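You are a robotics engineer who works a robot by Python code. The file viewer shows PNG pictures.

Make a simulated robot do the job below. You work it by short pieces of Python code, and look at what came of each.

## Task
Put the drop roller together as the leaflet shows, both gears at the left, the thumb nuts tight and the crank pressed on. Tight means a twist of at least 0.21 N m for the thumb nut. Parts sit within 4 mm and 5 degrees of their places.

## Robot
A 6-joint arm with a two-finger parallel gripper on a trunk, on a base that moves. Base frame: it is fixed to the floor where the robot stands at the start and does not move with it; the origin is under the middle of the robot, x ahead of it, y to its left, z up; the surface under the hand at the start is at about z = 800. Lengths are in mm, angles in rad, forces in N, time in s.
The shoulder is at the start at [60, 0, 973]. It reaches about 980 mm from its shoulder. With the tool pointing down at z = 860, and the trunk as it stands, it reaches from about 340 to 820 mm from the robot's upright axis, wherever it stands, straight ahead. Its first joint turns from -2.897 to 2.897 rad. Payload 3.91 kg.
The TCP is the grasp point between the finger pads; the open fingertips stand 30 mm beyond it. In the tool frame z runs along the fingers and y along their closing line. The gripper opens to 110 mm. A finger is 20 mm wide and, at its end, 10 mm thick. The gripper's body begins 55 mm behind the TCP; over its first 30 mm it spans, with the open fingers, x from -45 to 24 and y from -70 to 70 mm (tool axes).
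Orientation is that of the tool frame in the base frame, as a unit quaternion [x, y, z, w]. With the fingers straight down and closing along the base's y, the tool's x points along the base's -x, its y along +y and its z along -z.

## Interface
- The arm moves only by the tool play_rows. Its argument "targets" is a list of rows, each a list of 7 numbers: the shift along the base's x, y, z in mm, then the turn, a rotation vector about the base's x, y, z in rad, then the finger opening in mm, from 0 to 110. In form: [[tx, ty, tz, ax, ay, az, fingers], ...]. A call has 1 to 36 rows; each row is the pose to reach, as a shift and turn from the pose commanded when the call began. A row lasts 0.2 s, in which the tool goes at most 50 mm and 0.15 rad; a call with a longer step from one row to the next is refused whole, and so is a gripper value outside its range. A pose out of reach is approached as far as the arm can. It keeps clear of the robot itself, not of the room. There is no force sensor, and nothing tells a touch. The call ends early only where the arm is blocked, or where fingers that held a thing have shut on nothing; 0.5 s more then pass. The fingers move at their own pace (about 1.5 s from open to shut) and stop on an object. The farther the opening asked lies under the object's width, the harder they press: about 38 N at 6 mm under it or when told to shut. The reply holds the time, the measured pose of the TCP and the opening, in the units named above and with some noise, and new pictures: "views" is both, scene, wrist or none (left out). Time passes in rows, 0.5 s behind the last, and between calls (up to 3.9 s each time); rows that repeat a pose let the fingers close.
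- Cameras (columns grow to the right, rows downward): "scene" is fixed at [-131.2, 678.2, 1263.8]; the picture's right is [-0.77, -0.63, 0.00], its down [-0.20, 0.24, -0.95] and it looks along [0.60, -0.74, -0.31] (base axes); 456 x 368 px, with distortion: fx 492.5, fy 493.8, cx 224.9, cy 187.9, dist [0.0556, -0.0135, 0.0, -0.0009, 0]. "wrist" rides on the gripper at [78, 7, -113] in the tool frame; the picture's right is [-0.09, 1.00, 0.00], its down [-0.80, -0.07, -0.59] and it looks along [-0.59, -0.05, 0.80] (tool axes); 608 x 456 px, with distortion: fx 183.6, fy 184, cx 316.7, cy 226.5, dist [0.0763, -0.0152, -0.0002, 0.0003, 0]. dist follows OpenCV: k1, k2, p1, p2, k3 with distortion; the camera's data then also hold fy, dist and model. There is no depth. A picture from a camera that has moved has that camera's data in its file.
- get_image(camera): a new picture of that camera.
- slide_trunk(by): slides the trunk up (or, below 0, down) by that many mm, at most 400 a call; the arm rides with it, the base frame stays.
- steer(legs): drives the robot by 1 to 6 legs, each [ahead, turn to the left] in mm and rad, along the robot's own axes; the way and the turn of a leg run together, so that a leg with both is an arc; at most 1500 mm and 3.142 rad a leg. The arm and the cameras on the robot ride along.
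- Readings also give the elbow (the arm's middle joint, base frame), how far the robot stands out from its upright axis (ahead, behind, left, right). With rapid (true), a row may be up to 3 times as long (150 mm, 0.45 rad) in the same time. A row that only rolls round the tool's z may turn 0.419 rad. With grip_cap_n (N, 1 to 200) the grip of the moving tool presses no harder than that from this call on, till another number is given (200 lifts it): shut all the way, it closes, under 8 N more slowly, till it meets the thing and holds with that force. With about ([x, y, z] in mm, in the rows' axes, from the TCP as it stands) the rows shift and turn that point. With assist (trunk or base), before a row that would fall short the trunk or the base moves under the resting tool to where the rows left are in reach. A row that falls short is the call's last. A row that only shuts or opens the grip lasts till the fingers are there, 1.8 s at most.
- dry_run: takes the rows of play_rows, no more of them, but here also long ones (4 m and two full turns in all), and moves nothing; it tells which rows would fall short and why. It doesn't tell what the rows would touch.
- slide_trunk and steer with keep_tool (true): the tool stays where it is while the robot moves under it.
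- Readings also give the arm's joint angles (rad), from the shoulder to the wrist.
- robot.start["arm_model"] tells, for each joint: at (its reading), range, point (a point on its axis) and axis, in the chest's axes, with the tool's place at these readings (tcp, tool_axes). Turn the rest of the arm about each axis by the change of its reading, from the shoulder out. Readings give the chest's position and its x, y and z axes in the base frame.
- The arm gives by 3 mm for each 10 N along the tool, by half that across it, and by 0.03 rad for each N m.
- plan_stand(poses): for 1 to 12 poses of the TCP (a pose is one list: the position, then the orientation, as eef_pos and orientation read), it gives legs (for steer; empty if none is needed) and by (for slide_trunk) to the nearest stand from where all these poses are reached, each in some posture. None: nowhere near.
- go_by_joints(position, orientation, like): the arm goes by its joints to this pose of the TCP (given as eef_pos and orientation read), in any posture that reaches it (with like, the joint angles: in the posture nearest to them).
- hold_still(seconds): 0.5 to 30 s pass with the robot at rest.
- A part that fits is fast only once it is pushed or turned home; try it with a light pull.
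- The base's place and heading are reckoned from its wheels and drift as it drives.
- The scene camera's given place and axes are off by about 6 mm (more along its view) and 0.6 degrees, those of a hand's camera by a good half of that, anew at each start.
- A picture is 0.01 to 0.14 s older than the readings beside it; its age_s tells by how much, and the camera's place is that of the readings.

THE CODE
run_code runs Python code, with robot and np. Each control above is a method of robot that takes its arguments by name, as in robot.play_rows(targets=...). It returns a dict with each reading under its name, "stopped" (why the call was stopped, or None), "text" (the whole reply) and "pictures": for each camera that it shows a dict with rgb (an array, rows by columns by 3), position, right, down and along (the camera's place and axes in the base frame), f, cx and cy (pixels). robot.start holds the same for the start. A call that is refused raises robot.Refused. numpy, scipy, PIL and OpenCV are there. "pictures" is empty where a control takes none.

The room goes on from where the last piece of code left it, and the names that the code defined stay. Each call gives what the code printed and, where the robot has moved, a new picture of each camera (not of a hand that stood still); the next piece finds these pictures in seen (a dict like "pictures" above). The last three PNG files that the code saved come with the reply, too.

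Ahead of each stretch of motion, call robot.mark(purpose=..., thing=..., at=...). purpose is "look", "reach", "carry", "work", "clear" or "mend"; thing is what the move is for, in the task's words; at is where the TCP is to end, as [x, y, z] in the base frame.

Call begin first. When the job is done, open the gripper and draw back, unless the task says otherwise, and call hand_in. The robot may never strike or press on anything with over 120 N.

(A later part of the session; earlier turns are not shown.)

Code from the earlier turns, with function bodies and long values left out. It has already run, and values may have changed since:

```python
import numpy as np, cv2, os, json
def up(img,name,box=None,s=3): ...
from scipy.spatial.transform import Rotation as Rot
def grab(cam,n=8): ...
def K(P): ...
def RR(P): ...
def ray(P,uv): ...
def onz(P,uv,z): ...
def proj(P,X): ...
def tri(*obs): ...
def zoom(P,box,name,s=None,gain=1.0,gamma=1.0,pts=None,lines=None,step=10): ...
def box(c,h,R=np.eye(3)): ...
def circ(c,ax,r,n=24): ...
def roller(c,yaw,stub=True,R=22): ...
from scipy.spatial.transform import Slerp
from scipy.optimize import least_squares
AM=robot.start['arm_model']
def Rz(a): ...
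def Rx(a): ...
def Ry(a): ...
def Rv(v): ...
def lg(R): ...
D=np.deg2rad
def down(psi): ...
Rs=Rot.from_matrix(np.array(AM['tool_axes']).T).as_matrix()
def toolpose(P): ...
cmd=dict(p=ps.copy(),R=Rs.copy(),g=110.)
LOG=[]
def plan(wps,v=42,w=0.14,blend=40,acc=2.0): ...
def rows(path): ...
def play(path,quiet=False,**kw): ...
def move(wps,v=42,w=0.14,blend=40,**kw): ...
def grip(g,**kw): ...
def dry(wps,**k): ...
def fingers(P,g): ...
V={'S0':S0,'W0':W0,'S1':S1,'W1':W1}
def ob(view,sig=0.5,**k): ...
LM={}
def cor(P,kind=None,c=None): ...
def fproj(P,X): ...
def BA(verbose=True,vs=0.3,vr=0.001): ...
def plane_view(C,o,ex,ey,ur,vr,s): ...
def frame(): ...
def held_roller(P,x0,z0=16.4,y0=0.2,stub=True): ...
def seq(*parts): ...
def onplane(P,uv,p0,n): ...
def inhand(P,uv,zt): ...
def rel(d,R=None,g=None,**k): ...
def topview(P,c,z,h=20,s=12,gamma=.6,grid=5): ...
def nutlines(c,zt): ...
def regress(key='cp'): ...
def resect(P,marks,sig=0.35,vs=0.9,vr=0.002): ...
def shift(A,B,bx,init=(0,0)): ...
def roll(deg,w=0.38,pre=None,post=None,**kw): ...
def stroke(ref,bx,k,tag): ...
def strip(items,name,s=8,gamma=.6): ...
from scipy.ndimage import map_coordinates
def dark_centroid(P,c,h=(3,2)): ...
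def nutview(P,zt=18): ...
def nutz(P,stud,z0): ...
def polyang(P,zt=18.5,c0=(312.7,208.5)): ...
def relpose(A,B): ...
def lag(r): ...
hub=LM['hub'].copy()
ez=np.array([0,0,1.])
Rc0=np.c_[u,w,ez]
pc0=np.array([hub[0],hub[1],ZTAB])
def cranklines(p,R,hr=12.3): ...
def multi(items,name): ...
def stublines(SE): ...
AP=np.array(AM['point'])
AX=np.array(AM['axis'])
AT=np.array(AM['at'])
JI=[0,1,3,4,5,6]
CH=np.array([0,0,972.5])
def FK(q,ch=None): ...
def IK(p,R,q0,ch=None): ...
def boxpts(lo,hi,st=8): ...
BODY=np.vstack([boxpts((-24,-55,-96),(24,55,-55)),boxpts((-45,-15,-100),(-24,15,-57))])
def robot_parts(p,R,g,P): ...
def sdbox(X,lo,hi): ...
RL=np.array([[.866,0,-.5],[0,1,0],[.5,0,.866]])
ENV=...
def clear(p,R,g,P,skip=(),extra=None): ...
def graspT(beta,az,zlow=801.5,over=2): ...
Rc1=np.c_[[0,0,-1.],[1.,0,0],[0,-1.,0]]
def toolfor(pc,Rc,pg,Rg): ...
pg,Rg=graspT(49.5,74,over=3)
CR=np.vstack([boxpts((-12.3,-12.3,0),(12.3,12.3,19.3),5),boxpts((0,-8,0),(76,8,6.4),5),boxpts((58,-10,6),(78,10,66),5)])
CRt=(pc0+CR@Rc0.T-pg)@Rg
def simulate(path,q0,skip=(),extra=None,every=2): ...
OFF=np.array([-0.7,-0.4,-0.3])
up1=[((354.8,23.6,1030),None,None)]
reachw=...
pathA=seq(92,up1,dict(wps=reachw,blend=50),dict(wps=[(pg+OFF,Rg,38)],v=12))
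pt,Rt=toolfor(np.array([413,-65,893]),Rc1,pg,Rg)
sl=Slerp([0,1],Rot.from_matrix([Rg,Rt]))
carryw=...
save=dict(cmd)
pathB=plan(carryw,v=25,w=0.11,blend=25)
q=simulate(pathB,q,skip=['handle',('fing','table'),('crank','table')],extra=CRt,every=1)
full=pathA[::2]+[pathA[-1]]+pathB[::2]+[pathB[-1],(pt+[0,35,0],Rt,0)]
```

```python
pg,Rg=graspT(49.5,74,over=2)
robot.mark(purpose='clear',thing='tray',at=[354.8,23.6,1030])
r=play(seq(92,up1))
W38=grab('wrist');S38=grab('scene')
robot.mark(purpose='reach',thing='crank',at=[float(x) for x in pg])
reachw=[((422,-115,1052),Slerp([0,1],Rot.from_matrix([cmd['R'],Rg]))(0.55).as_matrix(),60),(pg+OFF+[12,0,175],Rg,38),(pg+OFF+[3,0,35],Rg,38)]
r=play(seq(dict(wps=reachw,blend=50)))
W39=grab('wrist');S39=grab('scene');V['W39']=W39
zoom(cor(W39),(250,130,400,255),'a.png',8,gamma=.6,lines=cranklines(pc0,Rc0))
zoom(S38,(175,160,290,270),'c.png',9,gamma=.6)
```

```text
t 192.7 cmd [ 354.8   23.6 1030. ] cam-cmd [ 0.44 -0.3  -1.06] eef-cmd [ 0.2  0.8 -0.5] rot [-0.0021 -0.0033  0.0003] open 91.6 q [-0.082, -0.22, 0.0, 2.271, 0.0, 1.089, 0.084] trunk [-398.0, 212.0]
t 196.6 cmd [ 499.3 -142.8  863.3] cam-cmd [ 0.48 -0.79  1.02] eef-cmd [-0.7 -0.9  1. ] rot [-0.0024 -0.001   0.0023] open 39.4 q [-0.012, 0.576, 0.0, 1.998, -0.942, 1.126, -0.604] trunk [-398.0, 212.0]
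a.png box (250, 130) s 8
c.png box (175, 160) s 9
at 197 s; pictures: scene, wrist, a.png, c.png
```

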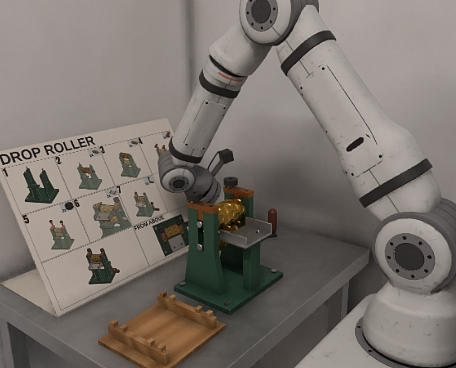

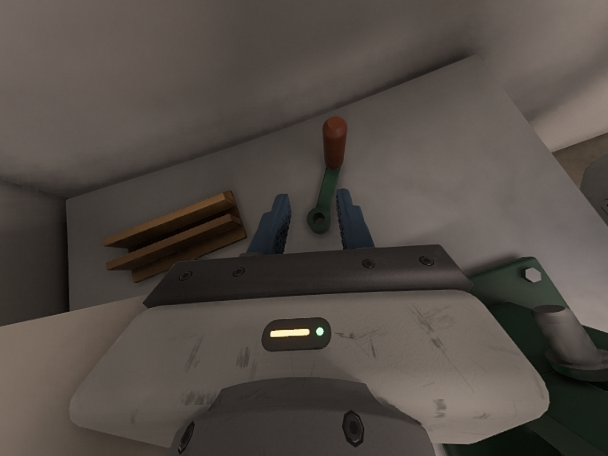

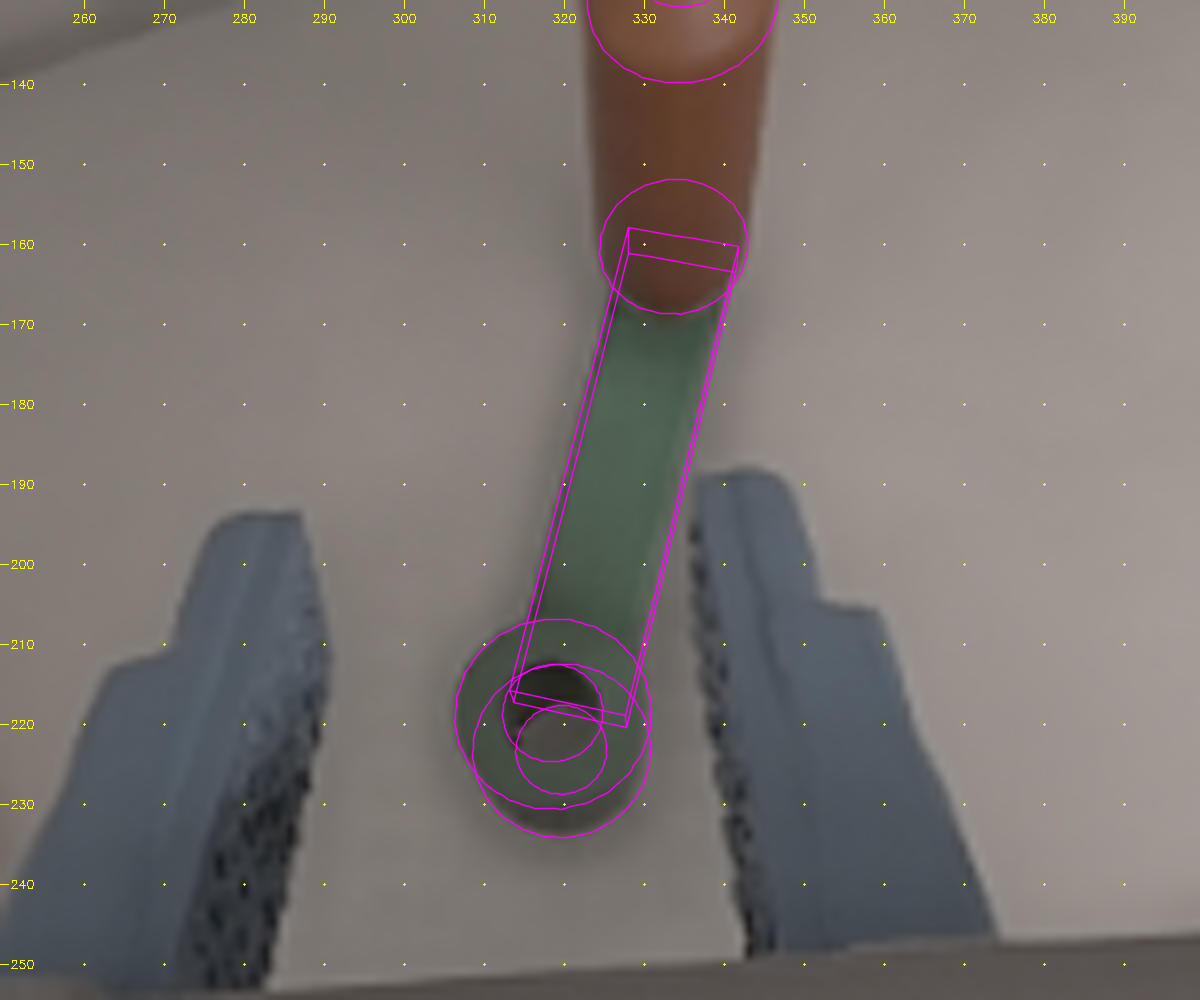

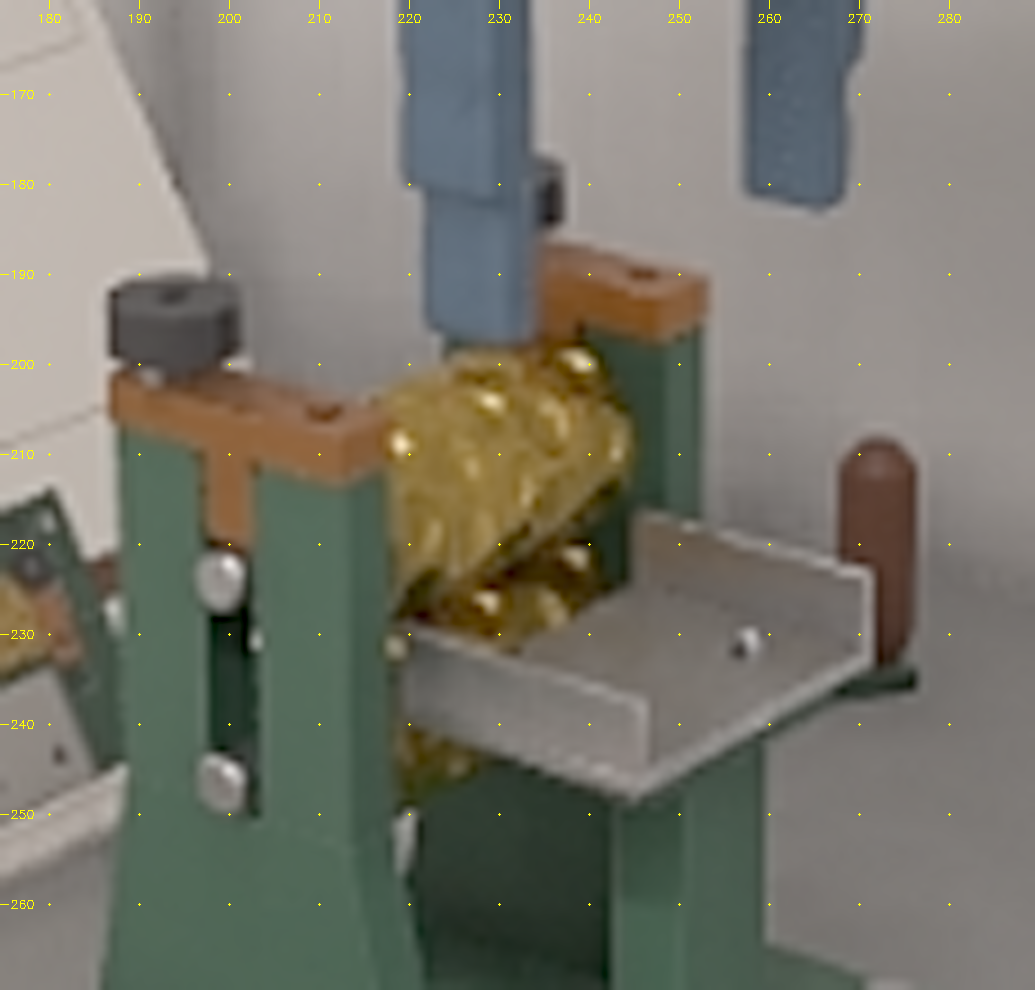

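```python
r=move([(pg+[-0.3,0,-0.3],Rg,38)],v=10)
W40=grab('wrist');V['W40']=W40
if np.abs(r['tp']-cmd['p']).max()<3:
    r=grip(0)
W41=grab('wrist');S41=grab('scene');V['W41']=W41
zoom(cor(W40),(270,90,390,240),'a.png',6,gamma=.55,lines=cranklines(pc0,Rc0))
zoom(cor(W41),(270,90,390,240),'b.png',6,gamma=.55,lines=cranklines(pc0,Rc0))
SE=np.array([413.3,-60.3,893.3])
zoom(cor(W39),(500,245,608,400),'c.png',6,gamma=.55,lines=stublines(SE),pts=[LM['boltFR']])
```

```text
t 198.2 cmd [ 496.7 -142.4  828.3] cam-cmd [ 0.73 -0.47 -0.36] eef-cmd [ 0.6 -0.8  0.6] rot [-0.0031 -0.0025  0.0011] open 39.4 q [-0.016, 0.646, 0.0, 2.004, -0.972, 1.082, -0.532] trunk [-398.0, 212.0]
t 199.0 cmd [ 496.7 -142.4  828.3] cam-cmd [ 0.83 -0.5  -0.05] eef-cmd [ 0.7 -0.9  0.9] rot [-0.0033 -0.0025  0.0011] open 22.2 q [-0.016, 0.646, 0.0, 2.004, -0.972, 1.082, -0.532] trunk [-398.0, 212.0]
a.png box (270, 90) s 6
b.png box (270, 90) s 6
c.png box (500, 245) s 6
at 199 s; pictures: scene, wrist, a.png, b.png, c.png
```

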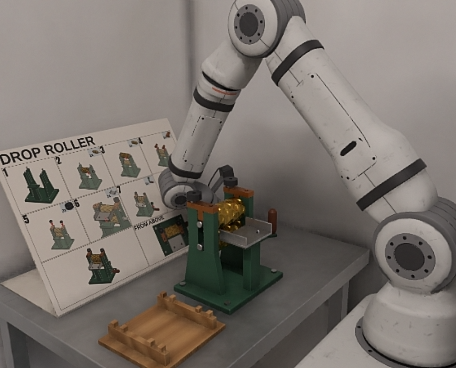

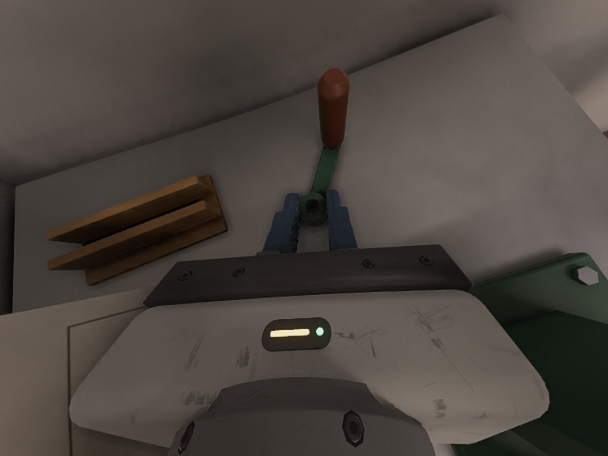

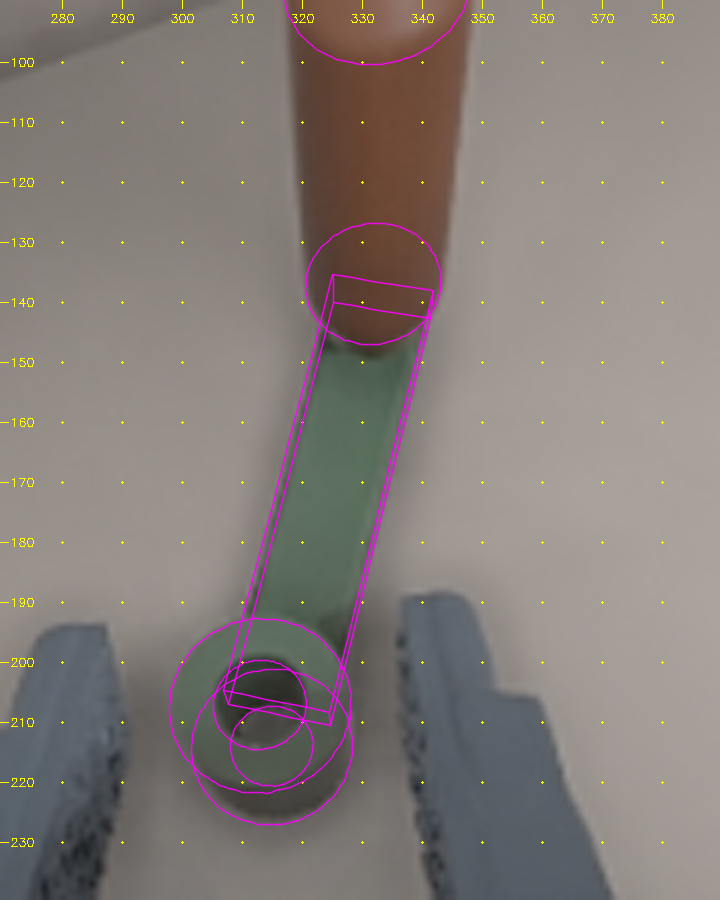

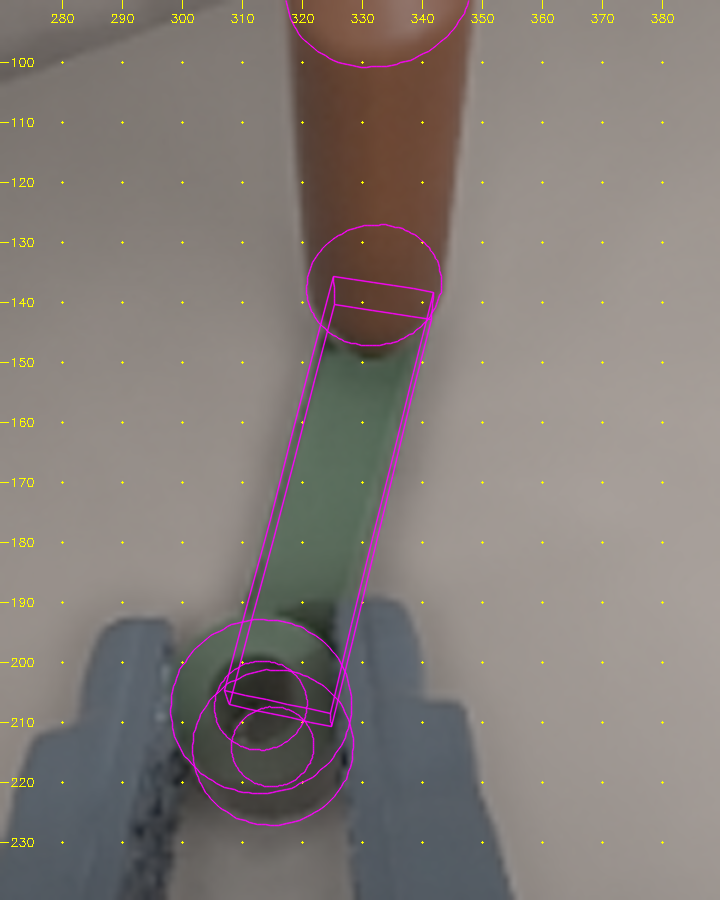

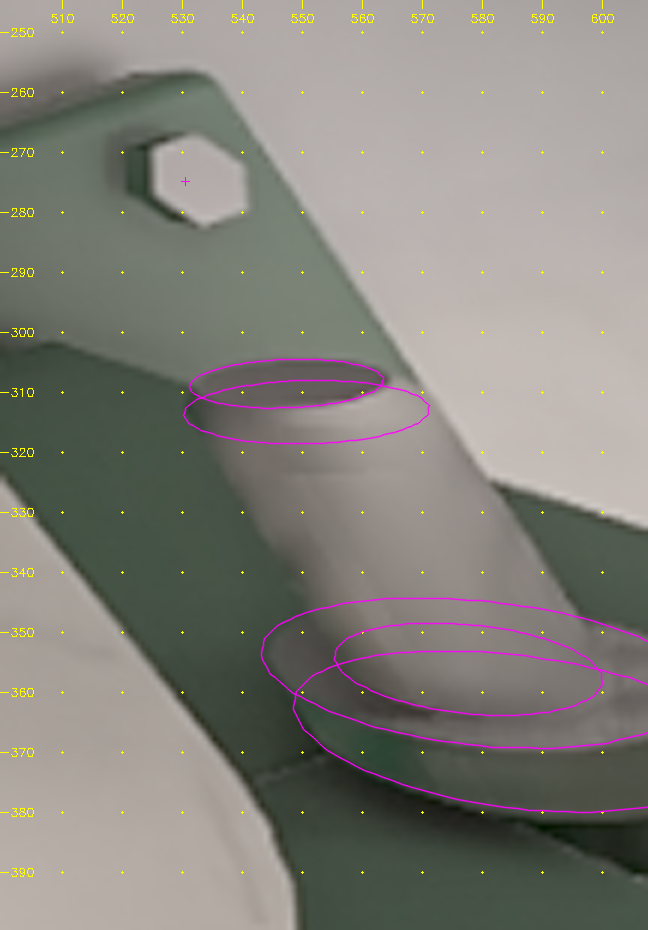

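```python
robot.mark(purpose='carry',thing='crank',at=[409,-75,906])
r=move([(cmd['p']+[2,0,50],Rg,None)],v=25)
W42=grab('wrist')
def redc(P):
    a=P['rgbf'];m=((a[:,:,0]>1.45*a[:,:,2])&(a[:,:,0]>1.3*a[:,:,1])).astype(np.uint8);m[:,:290]=0;m[:,380:]=0;m[190:]=0
    n,lab,st,c=cv2.connectedComponentsWithStats(m);i=1+np.argmax(st[1:,4]);return c[i].round(1),st[i]
print(redc(W41),redc(W42))
if np.abs(redc(W41)[0]-redc(W42)[0]).max()<5:
    pt,Rt=toolfor(np.array([413.3,-68,893.3]),Rc1,pg,Rg);sl=Slerp([0,1],Rot.from_matrix([Rg,Rt]))
    r=move([((487,-142,925),sl(0.3).as_matrix(),None),((450,-114,935),sl(0.75).as_matrix(),None),(pt+[-0.5,0,0],Rt,None)],v=25,w=0.12,blend=25)
    W43=grab('wrist',12);S43=grab('scene');V['W43']=W43
    p41,R41=toolpose(W41);HP=R41.T@(pc0-p41);HR=R41.T@Rc0
    p,R=toolpose(W43);print(p+R@HP,(R@HR).round(3))
    zoom(cor(W43),(250,55,390,250),'a.png',5,gamma=.55,lines=cranklines(p+R@HP,R@HR)+stublines(SE))
    zoom(cor(W43),(275,175,355,255),'b.png',12,gamma=.5)
```

```text
t 200.4 cmd [ 498.7 -142.4  878.3] cam-cmd [-0.11 -0.21  0.1 ] eef-cmd [-2.1 -0.4  0.7] rot [-0.0018  0.0018  0.0021] open 21.9 q [-0.016, 0.546, 0.0, 1.995, -0.927, 1.148, -0.635] trunk [-398.0, 212.0]
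(array([332.8, 105.4]), array([ 317,   68,   33,   80, 2028], dtype=int32)) (array([332.8, 105.9]), array([ 317,   68,   33,   81, 2032], dtype=int32))
t 204.2 cmd [408.6 -97.3 907. ] cam-cmd [ 0.94 -0.71  0.32] eef-cmd [0.2 0.2 0.3] rot [ 0.0008 -0.0046  0.0057] open 21.9 q [0.649, 0.283, 0.0, 2.285, 0.848, 1.056, -2.953] trunk [-398.0, 212.0]
[412.78444007 -69.00587882 893.8255298 ] [[ 0.004  1.     0.01 ]
 [ 0.002  0.01  -1.   ]
 [-1.     0.004 -0.002]]
a.png box (250, 55) s 5
b.png box (275, 175) s 12
at 204 s; pictures: scene, wrist, a.png, b.png
```

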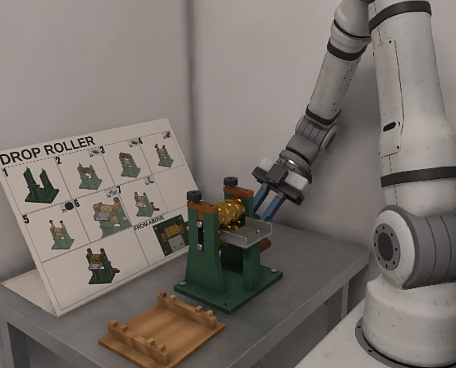

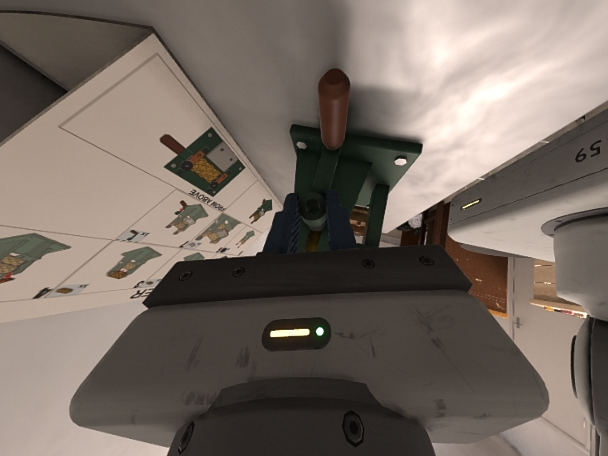

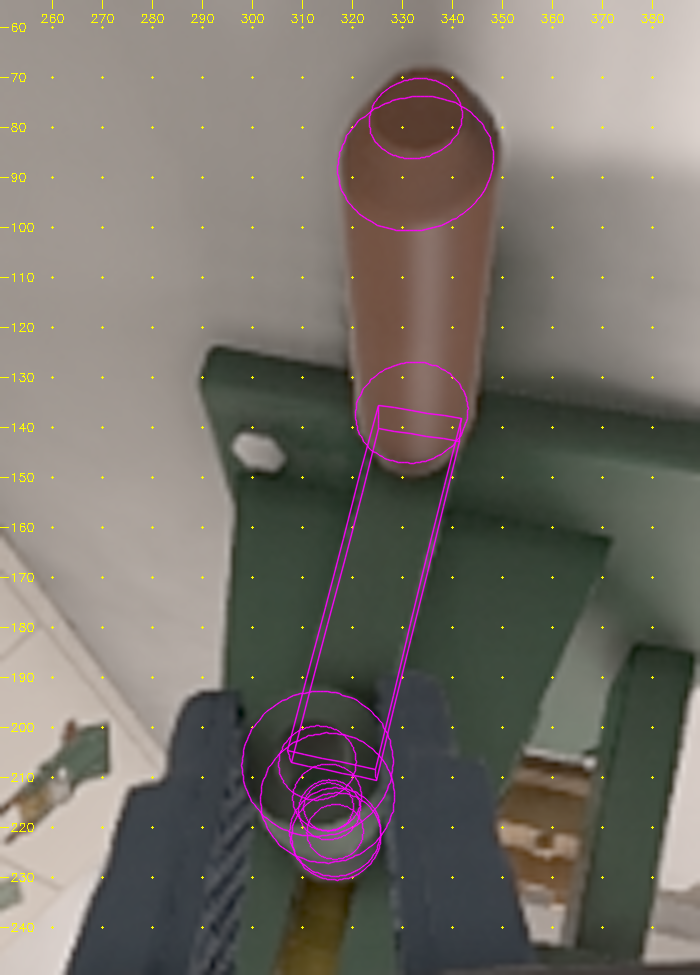

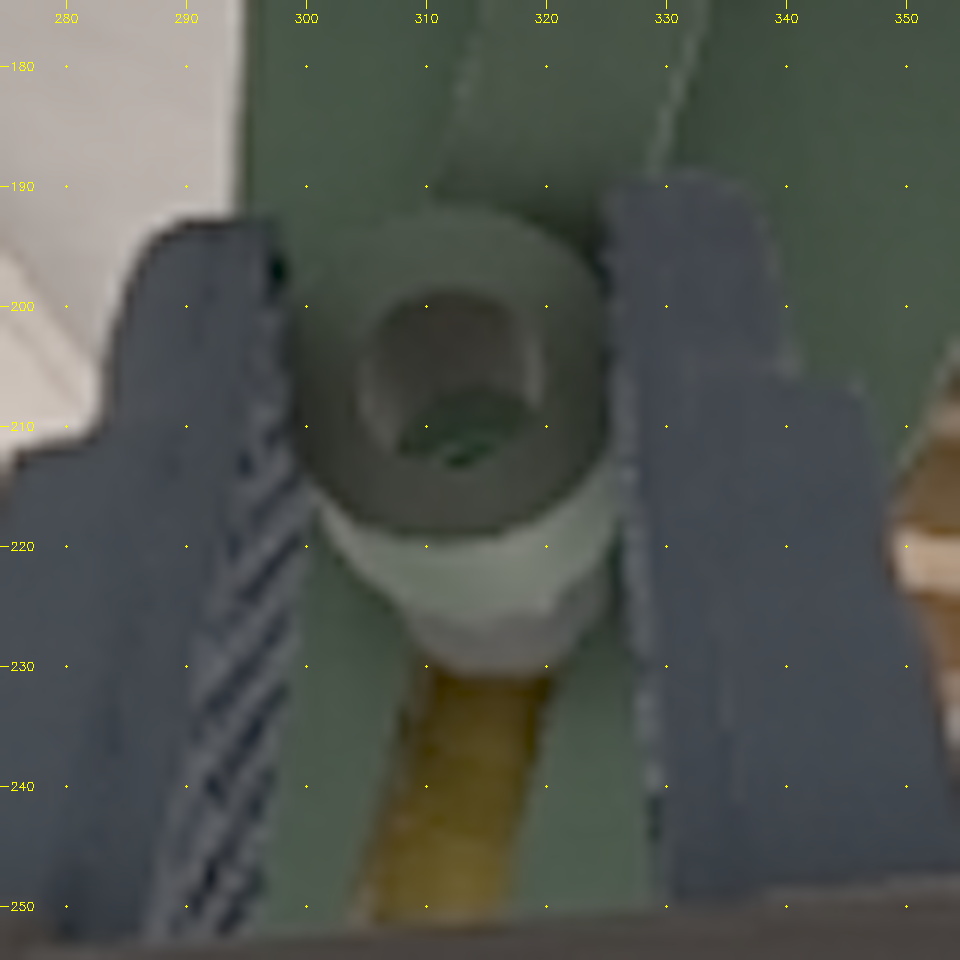

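```python
def fithand(P,marks,HP0,HR0,sr=0.01):
    p,R=toolpose(P);C=cor(P);X=np.array([m[0] for m in marks],float);U=np.array([m[1] for m in marks])
    f=lambda x:np.r_[((fproj(C,p+(HP0+x[:3]+X@(Rv(x[3:])@HR0).T)@R.T)-U)/0.3).ravel(),x[:3]/1.0,x[3:]/sr]
    s=least_squares(f,np.zeros(6),x_scale=[1,1,1,.01,.01,.01]);print(s.x.round(3),s.fun.round(1));return HP0+s.x[:3],Rv(s.x[3:])@HR0
HP2,HR2=fithand(W43,[((0,0,19.3),(312.0,205.9)),((68,0,65.5),(333.3,76.3))],HP,HR,0.006)
Q=resect(W43,dict(boltBR=(301.4,145),boltFR=(400.8,161.8)))
p,R=toolpose(Q);print(p,p+R@HP2,(R@HR2).round(3))
Lh=[circ(p+R@(HP2+HR2@[0,0,z]),R@HR2[:,2],r) for z,r in[(0,12),(19.3,11.5),(19.3,6.2),(0,6.2)]]
Ls=[circ(SE+[0,d,0],(0,1,0),r) for d,r in[(2,6),(23,9.7)]]+[[(412.6+s*7,-35.3,893),(412.6+s*7,-35.3,930)] for s in(-1,1)]
zoom(cor(Q),(290,185,340,250),'a.png',15,gamma=.5,lines=Lh+Ls)
zoom(cor(Q),(290,185,340,250),'b.png',15,gain=4,gamma=.8)
zoom(cor(Q),(280,115,430,200),'c.png',8,gamma=.5,pts=[LM[k] for k in['boltBR','boltFR','cornFR','cornBR']])
```

```text
[ 0.996 -0.542  0.082 -0.003  0.     0.009] [ 1.   0.2 -0.6  0.   1.  -0.5  0.1 -0.5  0.   1.5]
res [ 0.4 -0.4 -0.4  0.1] d [ 1.9850e-01 -1.3301e+00  6.2850e-01 -1.3000e-03  3.0000e-04 -1.0000e-03]
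[409.78970207 -97.7193267  905.71646943] [413.77959767 -69.44171252 891.67896815] [[-0.006  1.     0.004]
 [ 0.003  0.004 -1.   ]
 [-1.    -0.006 -0.003]]
a.png box (290, 185) s 15
b.png box (290, 185) s 15
c.png box (280, 115) s 8
at 204 s; pictures: a.png, b.png, c.png
```

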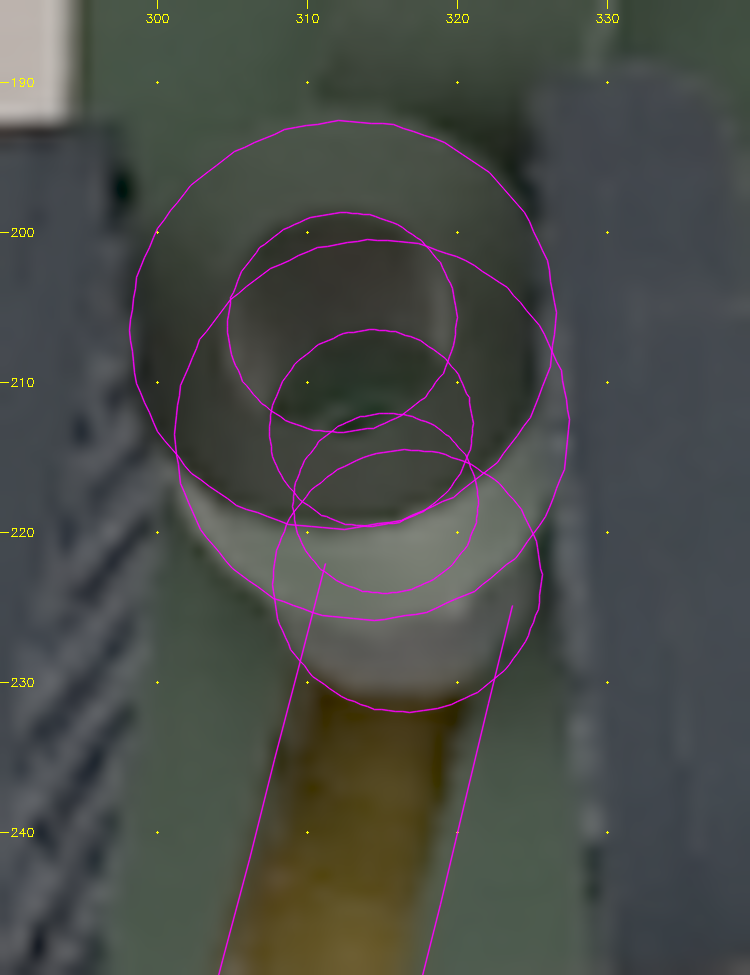

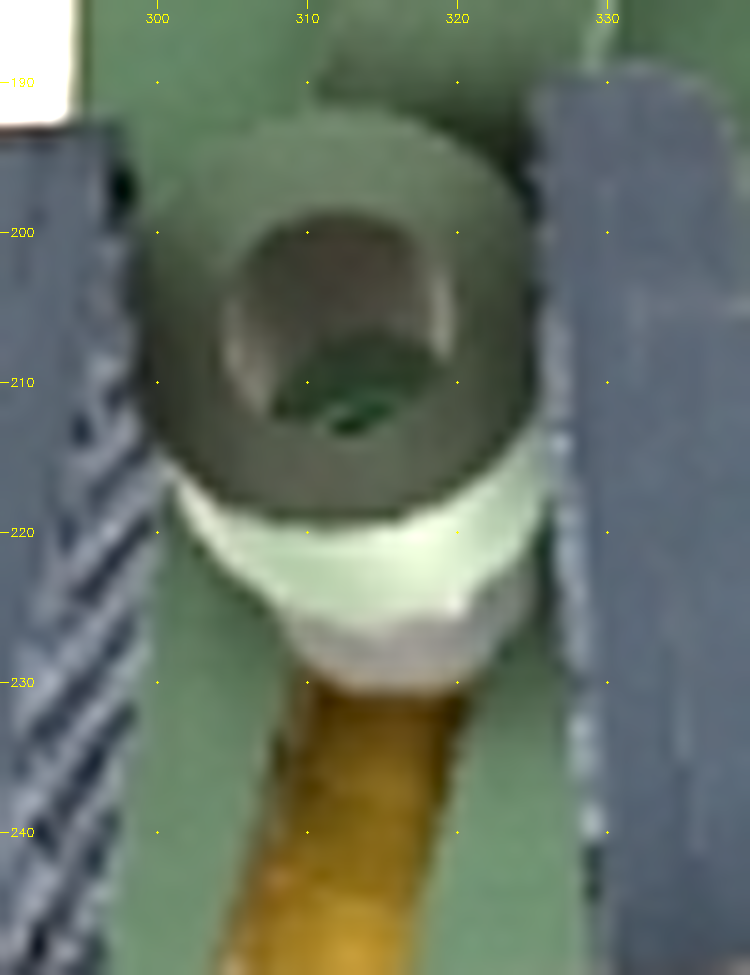

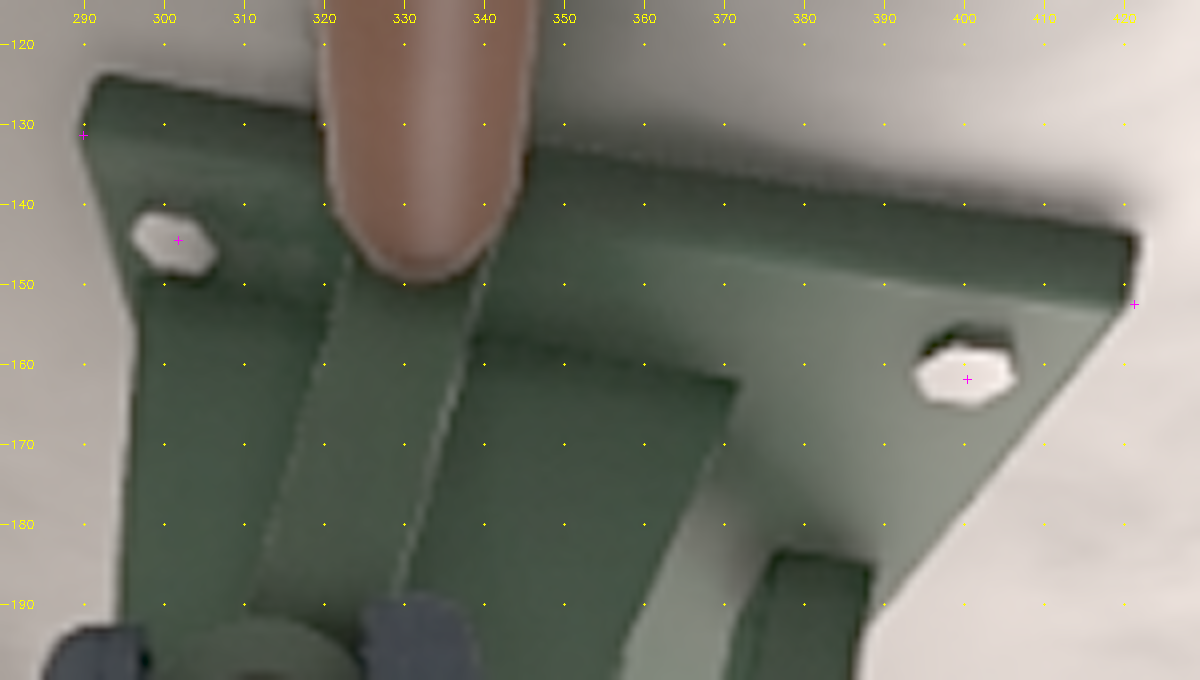

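```python
robot.mark(purpose='work',thing='crank',at=[408.5,-64,907.7])
p0=cmd['p'].copy()
r=move([(p0+[-0.1,4,0.7],None,None),(p0+[-0.1,15,0.7],None,None)],v=3,blend=1)
W44=grab('wrist',12);S44=grab('scene')
print(redc(W44),shift(S43,S44,(255,160,310,200)),proj(cor(S43),[395,-140,960])-proj(cor(S43),[395,-141,960]))
strip([(W43,(285,185,345,245)),(W44,(285,185,345,245))],'a.png',11,gamma=.45)
strip([(S43,(190,160,310,260)),(S44,(190,160,310,260))],'b.png',6,gamma=.6)
```

```text
t 205.9 cmd [408.5 -82.3 907.7] cam-cmd [ 0.71 -0.01 -0.48] eef-cmd [0.8 0.2 1. ] rot [ 0.0016 -0.0045  0.0043] open 21.9 q [0.618, 0.265, 0.0, 2.311, 0.873, 1.038, -2.948] trunk [-398.0, 212.0]
(array([333.4, 106.2]), array([ 318,   68,   32,   82, 2023], dtype=int32)) [-3.821  1.422  0.987] [[-0.26532308  0.11844084]]
at 206 s; pictures: scene, wrist, a.png, b.png
```

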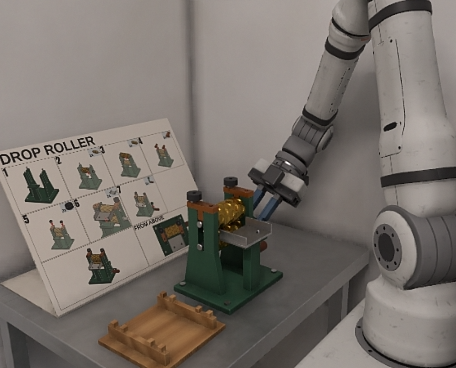

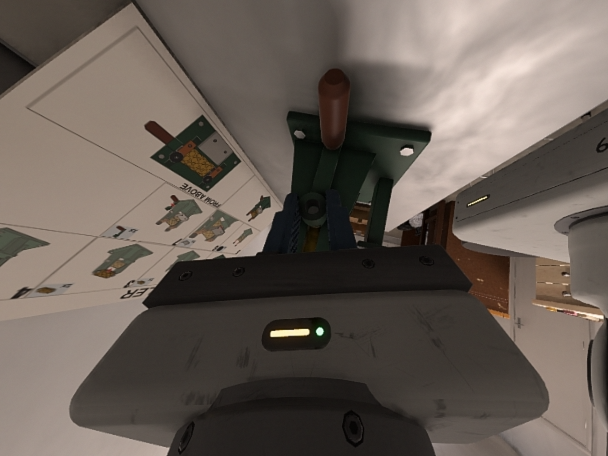

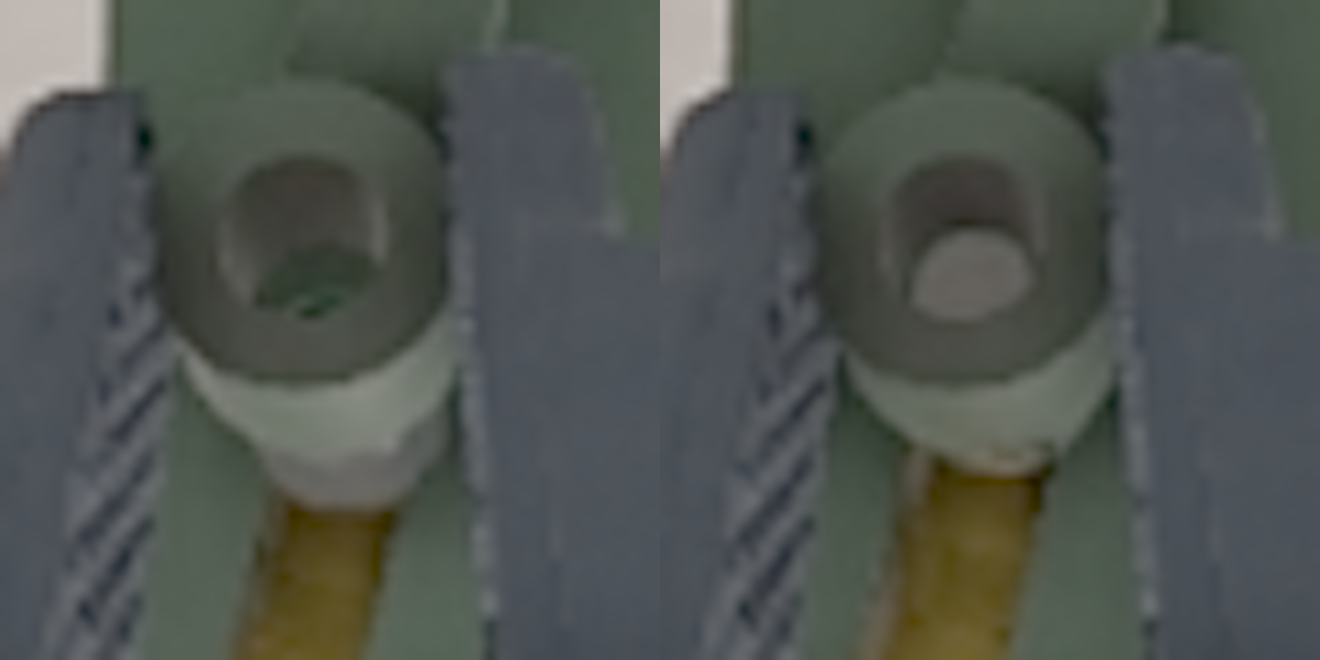

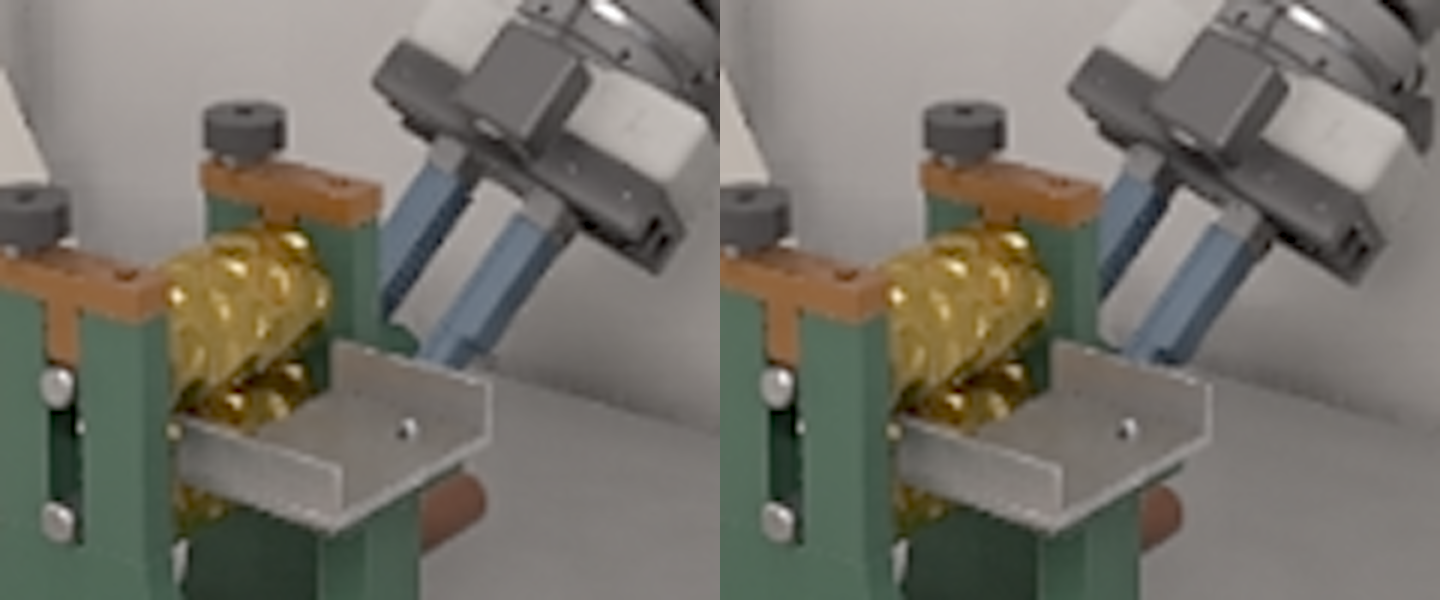

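```python
r=move([(p0+[-0.1,30,0.4],None,None)],v=3)
W45=grab('wrist',12);S45=grab('scene')
def bright_centroid(P,c,h=9):
    g=P['rgbf'].min(2);c=np.array(c,float)
    for it in range(4):
        U,Vv=np.meshgrid(c[0]+np.linspace(-h,h,73),c[1]+np.linspace(-h*.75,h*.75,55))
        a=map_coordinates(g,[Vv,U],order=1);lo=np.percentile(a,20);hi=np.percentile(a,90);w=np.clip((a-lo)/(hi-lo)*2-.5,0,1);c=np.array([(U*w).sum(),(Vv*w).sum()])/w.sum()
    return c
def status(W,S):
    mk={k:bright_centroid(W,proj(cor(W),LM[k])[0],h) for k,h in[('boltBR',7.5),('boltFR',10)]}
    Q=resect(W,mk);p,R=toolpose(Q)
    print('hub inner face',(p+R@HP2).round(1),'handle px',redc(W)[0],'hand in scene',shift(S43,S,(255,160,310,200)),'left shaft end',shift(S43,S,(194,241,205,253)))
status(W43,S43);status(W44,S44);status(W45,S45)
strip([(W44,(285,185,345,245)),(W45,(285,185,345,245))],'a.png',11,gamma=.45)
```

```text
t 207.7 cmd [408.5 -67.3 907.4] cam-cmd [ 1.07 -3.35  1.27] eef-cmd [ 1.3 -2.3  1.7] rot [ 0.0002 -0.0062 -0.001 ] open 21.9 q [0.59, 0.25, 0.0, 2.334, 0.899, 1.018, -2.943] trunk [-398.0, 212.0]
res [ 1.8 -0.3 -1.5 -0.3] d [ 1.0687e+00 -3.2753e+00  4.2270e+00 -1.8000e-03 -0.0000e+00 -1.1000e-03]
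hub inner face [413.7 -66.3 888.8] handle px [333.4 106.5] hand in scene [0. 0. 1.] left shaft end [0. 0. 1.]
res [ 0.4 -0.2 -0.3  0.1] d [ 4.397e-01 -8.523e-01  6.328e-01 -7.000e-04 -0.000e+00 -8.000e-04]
hub inner face [413.1 -53.6 892.1] handle px [333.4 106.2] hand in scene [-3.821  1.422  0.987] left shaft end [0.002 0.001 1.   ]
res [ 0.4 -0.2 -0.3 -0. ] d [ 9.0210e-01 -1.2243e+00  6.7180e-01 -9.0000e-04 -5.0000e-04 -7.0000e-04]
hub inner face [413.2 -42.  893. ] handle px [333.8 106.2] hand in scene [-7.051  2.594  0.971] left shaft end [-0.075  0.233  0.993]
at 208 s; pictures: scene, wrist, a.png
```

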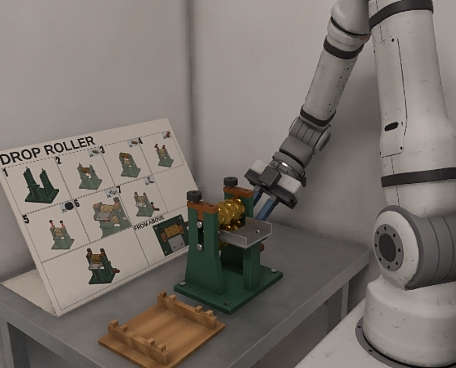

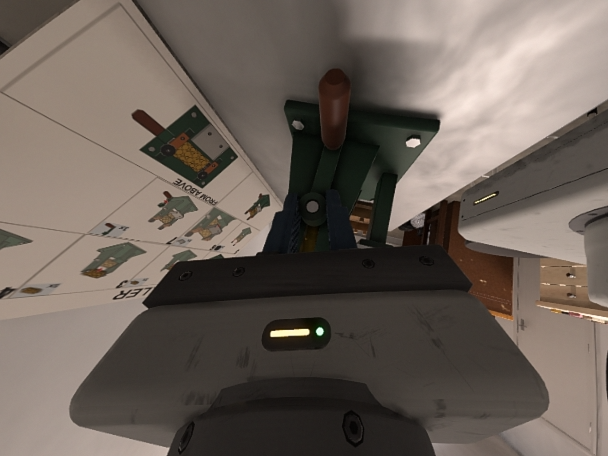

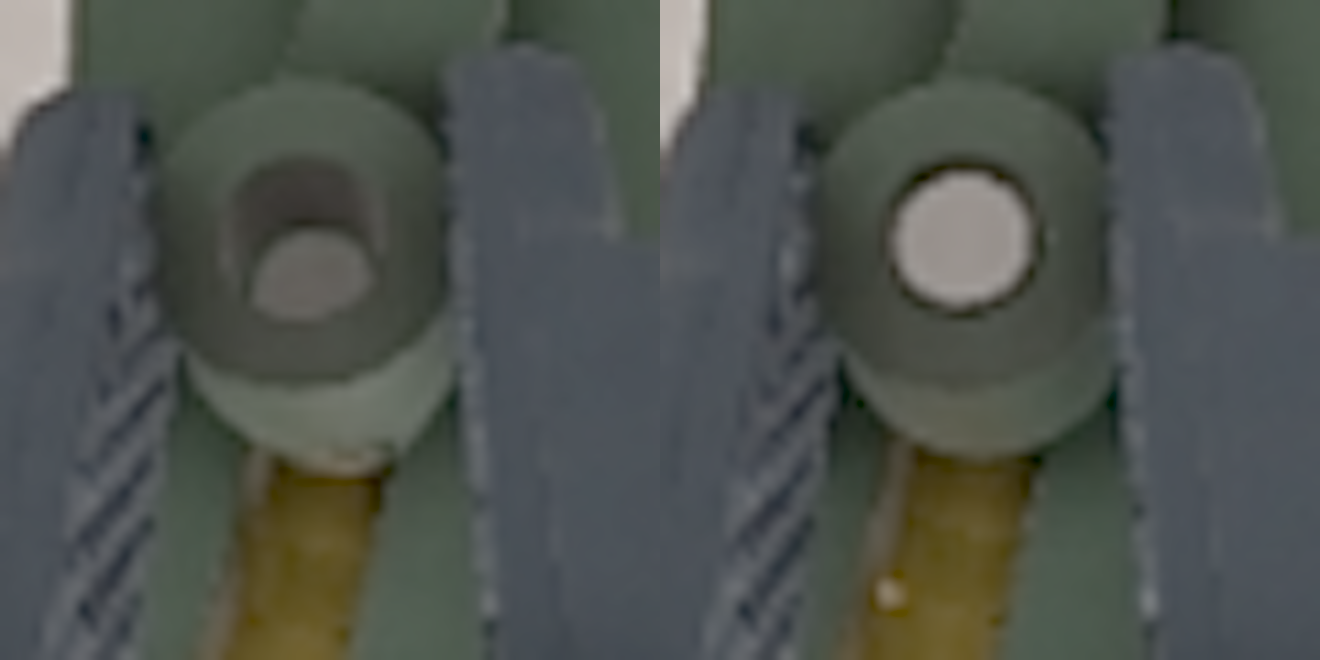

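```python
r=move([(p0+[0.2,35,-1.5],None,None)],v=2)
W46=grab('wrist',12);S46=grab('scene')
status(W46,S46)
strip([(W45,(285,185,345,245)),(W46,(285,185,345,245))],'a.png',11,gamma=.45)
```

```text
t 208.8 cmd [408.8 -62.3 905.5] cam-cmd [ 0.12 -7.7   3.63] eef-cmd [-0.5 -6.6  4.2] rot [-0.0024 -0.0065  0.0009] open 21.8 q [0.586, 0.246, 0.0, 2.335, 0.901, 1.014, -2.943] trunk [-398.0, 212.0]
res [ 0.5 -0.2 -0.4 -0. ] d [ 3.8360e-01 -1.5984e+00  8.8210e-01 -1.1000e-03  1.0000e-04 -5.0000e-04]
hub inner face [413.2 -41.3 893.1] handle px [334.2 106.2] hand in scene [-7.185  2.712  0.969] left shaft end [-0.235  0.392  0.987]
at 209 s; pictures: scene, wrist, a.png
```

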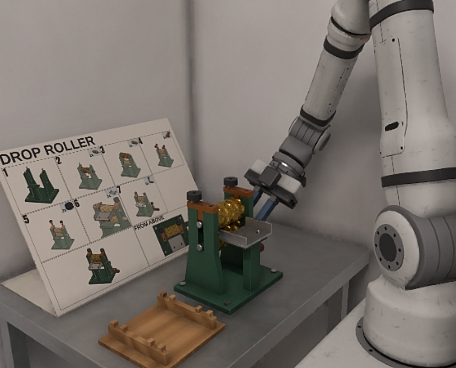

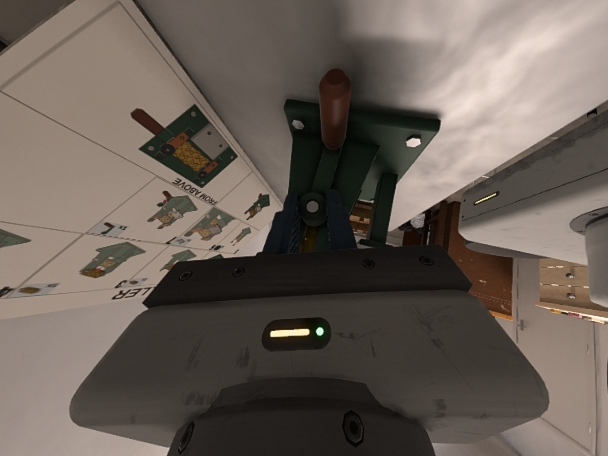

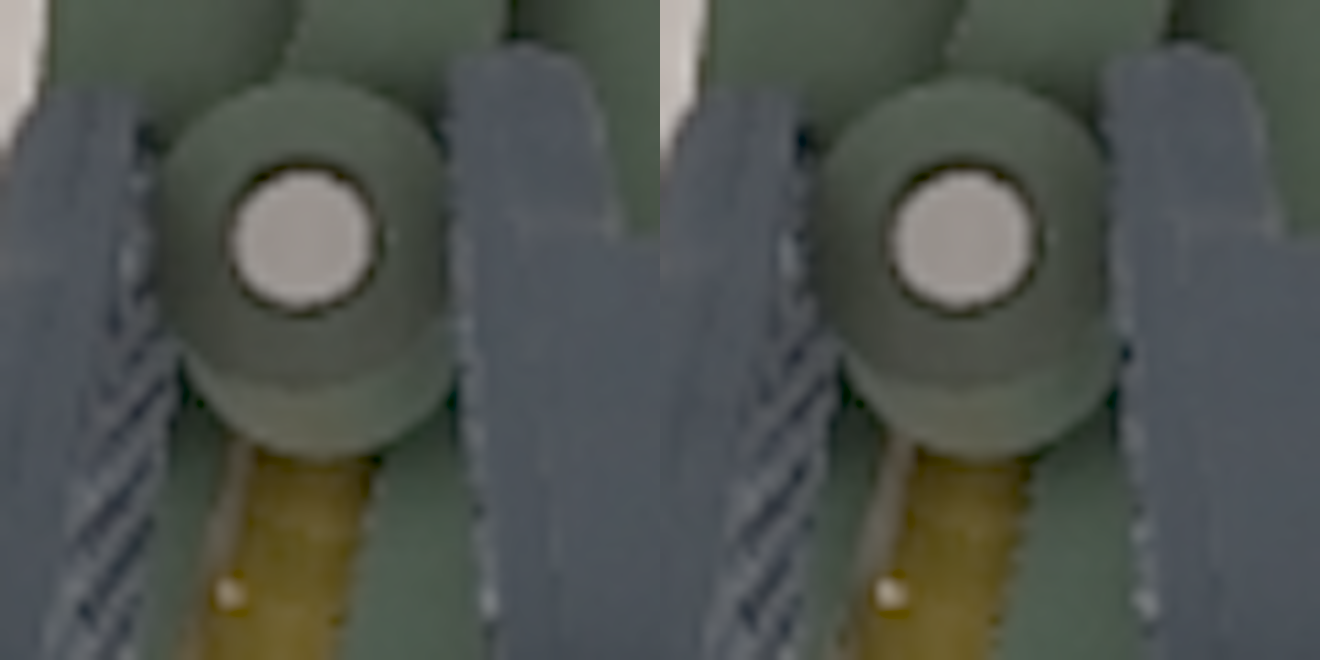

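```python
r=move([(p0+[-0.1,23,2.0],None,None)],v=4)
W47=grab('wrist',12);S47=grab('scene')
status(W47,S47)
print([bright_centroid(W,(312.3,206),9).round(2) for W in(W45,W46,W47)])
strip([(W46,(285,185,345,245)),(W47,(285,185,345,245))],'a.png',11,gamma=.45)
```

```text
t 210.3 cmd [408.5 -74.3 909. ] cam-cmd [ 0.6   2.29 -0.8 ] eef-cmd [ 0.5  3.2 -0.3] rot [ 0.0054 -0.0025  0.0031] open 21.8 q [0.597, 0.253, 0.0, 2.328, 0.892, 1.028, -2.944] trunk [-398.0, 212.0]
res [ 0.4 -0.2 -0.3  0. ] d [ 5.108e-01 -9.814e-01  9.615e-01 -6.000e-04 -1.000e-04 -7.000e-04]
hub inner face [413.  -42.9 893. ] handle px [334.8 105.9] hand in scene [-6.719  2.482  0.973] left shaft end [0.41  0.124 0.984]
[array([312.03, 206.28]), array([312.03, 206.27]), array([312.01, 206.31])]
at 210 s; pictures: scene, wrist, a.png
```

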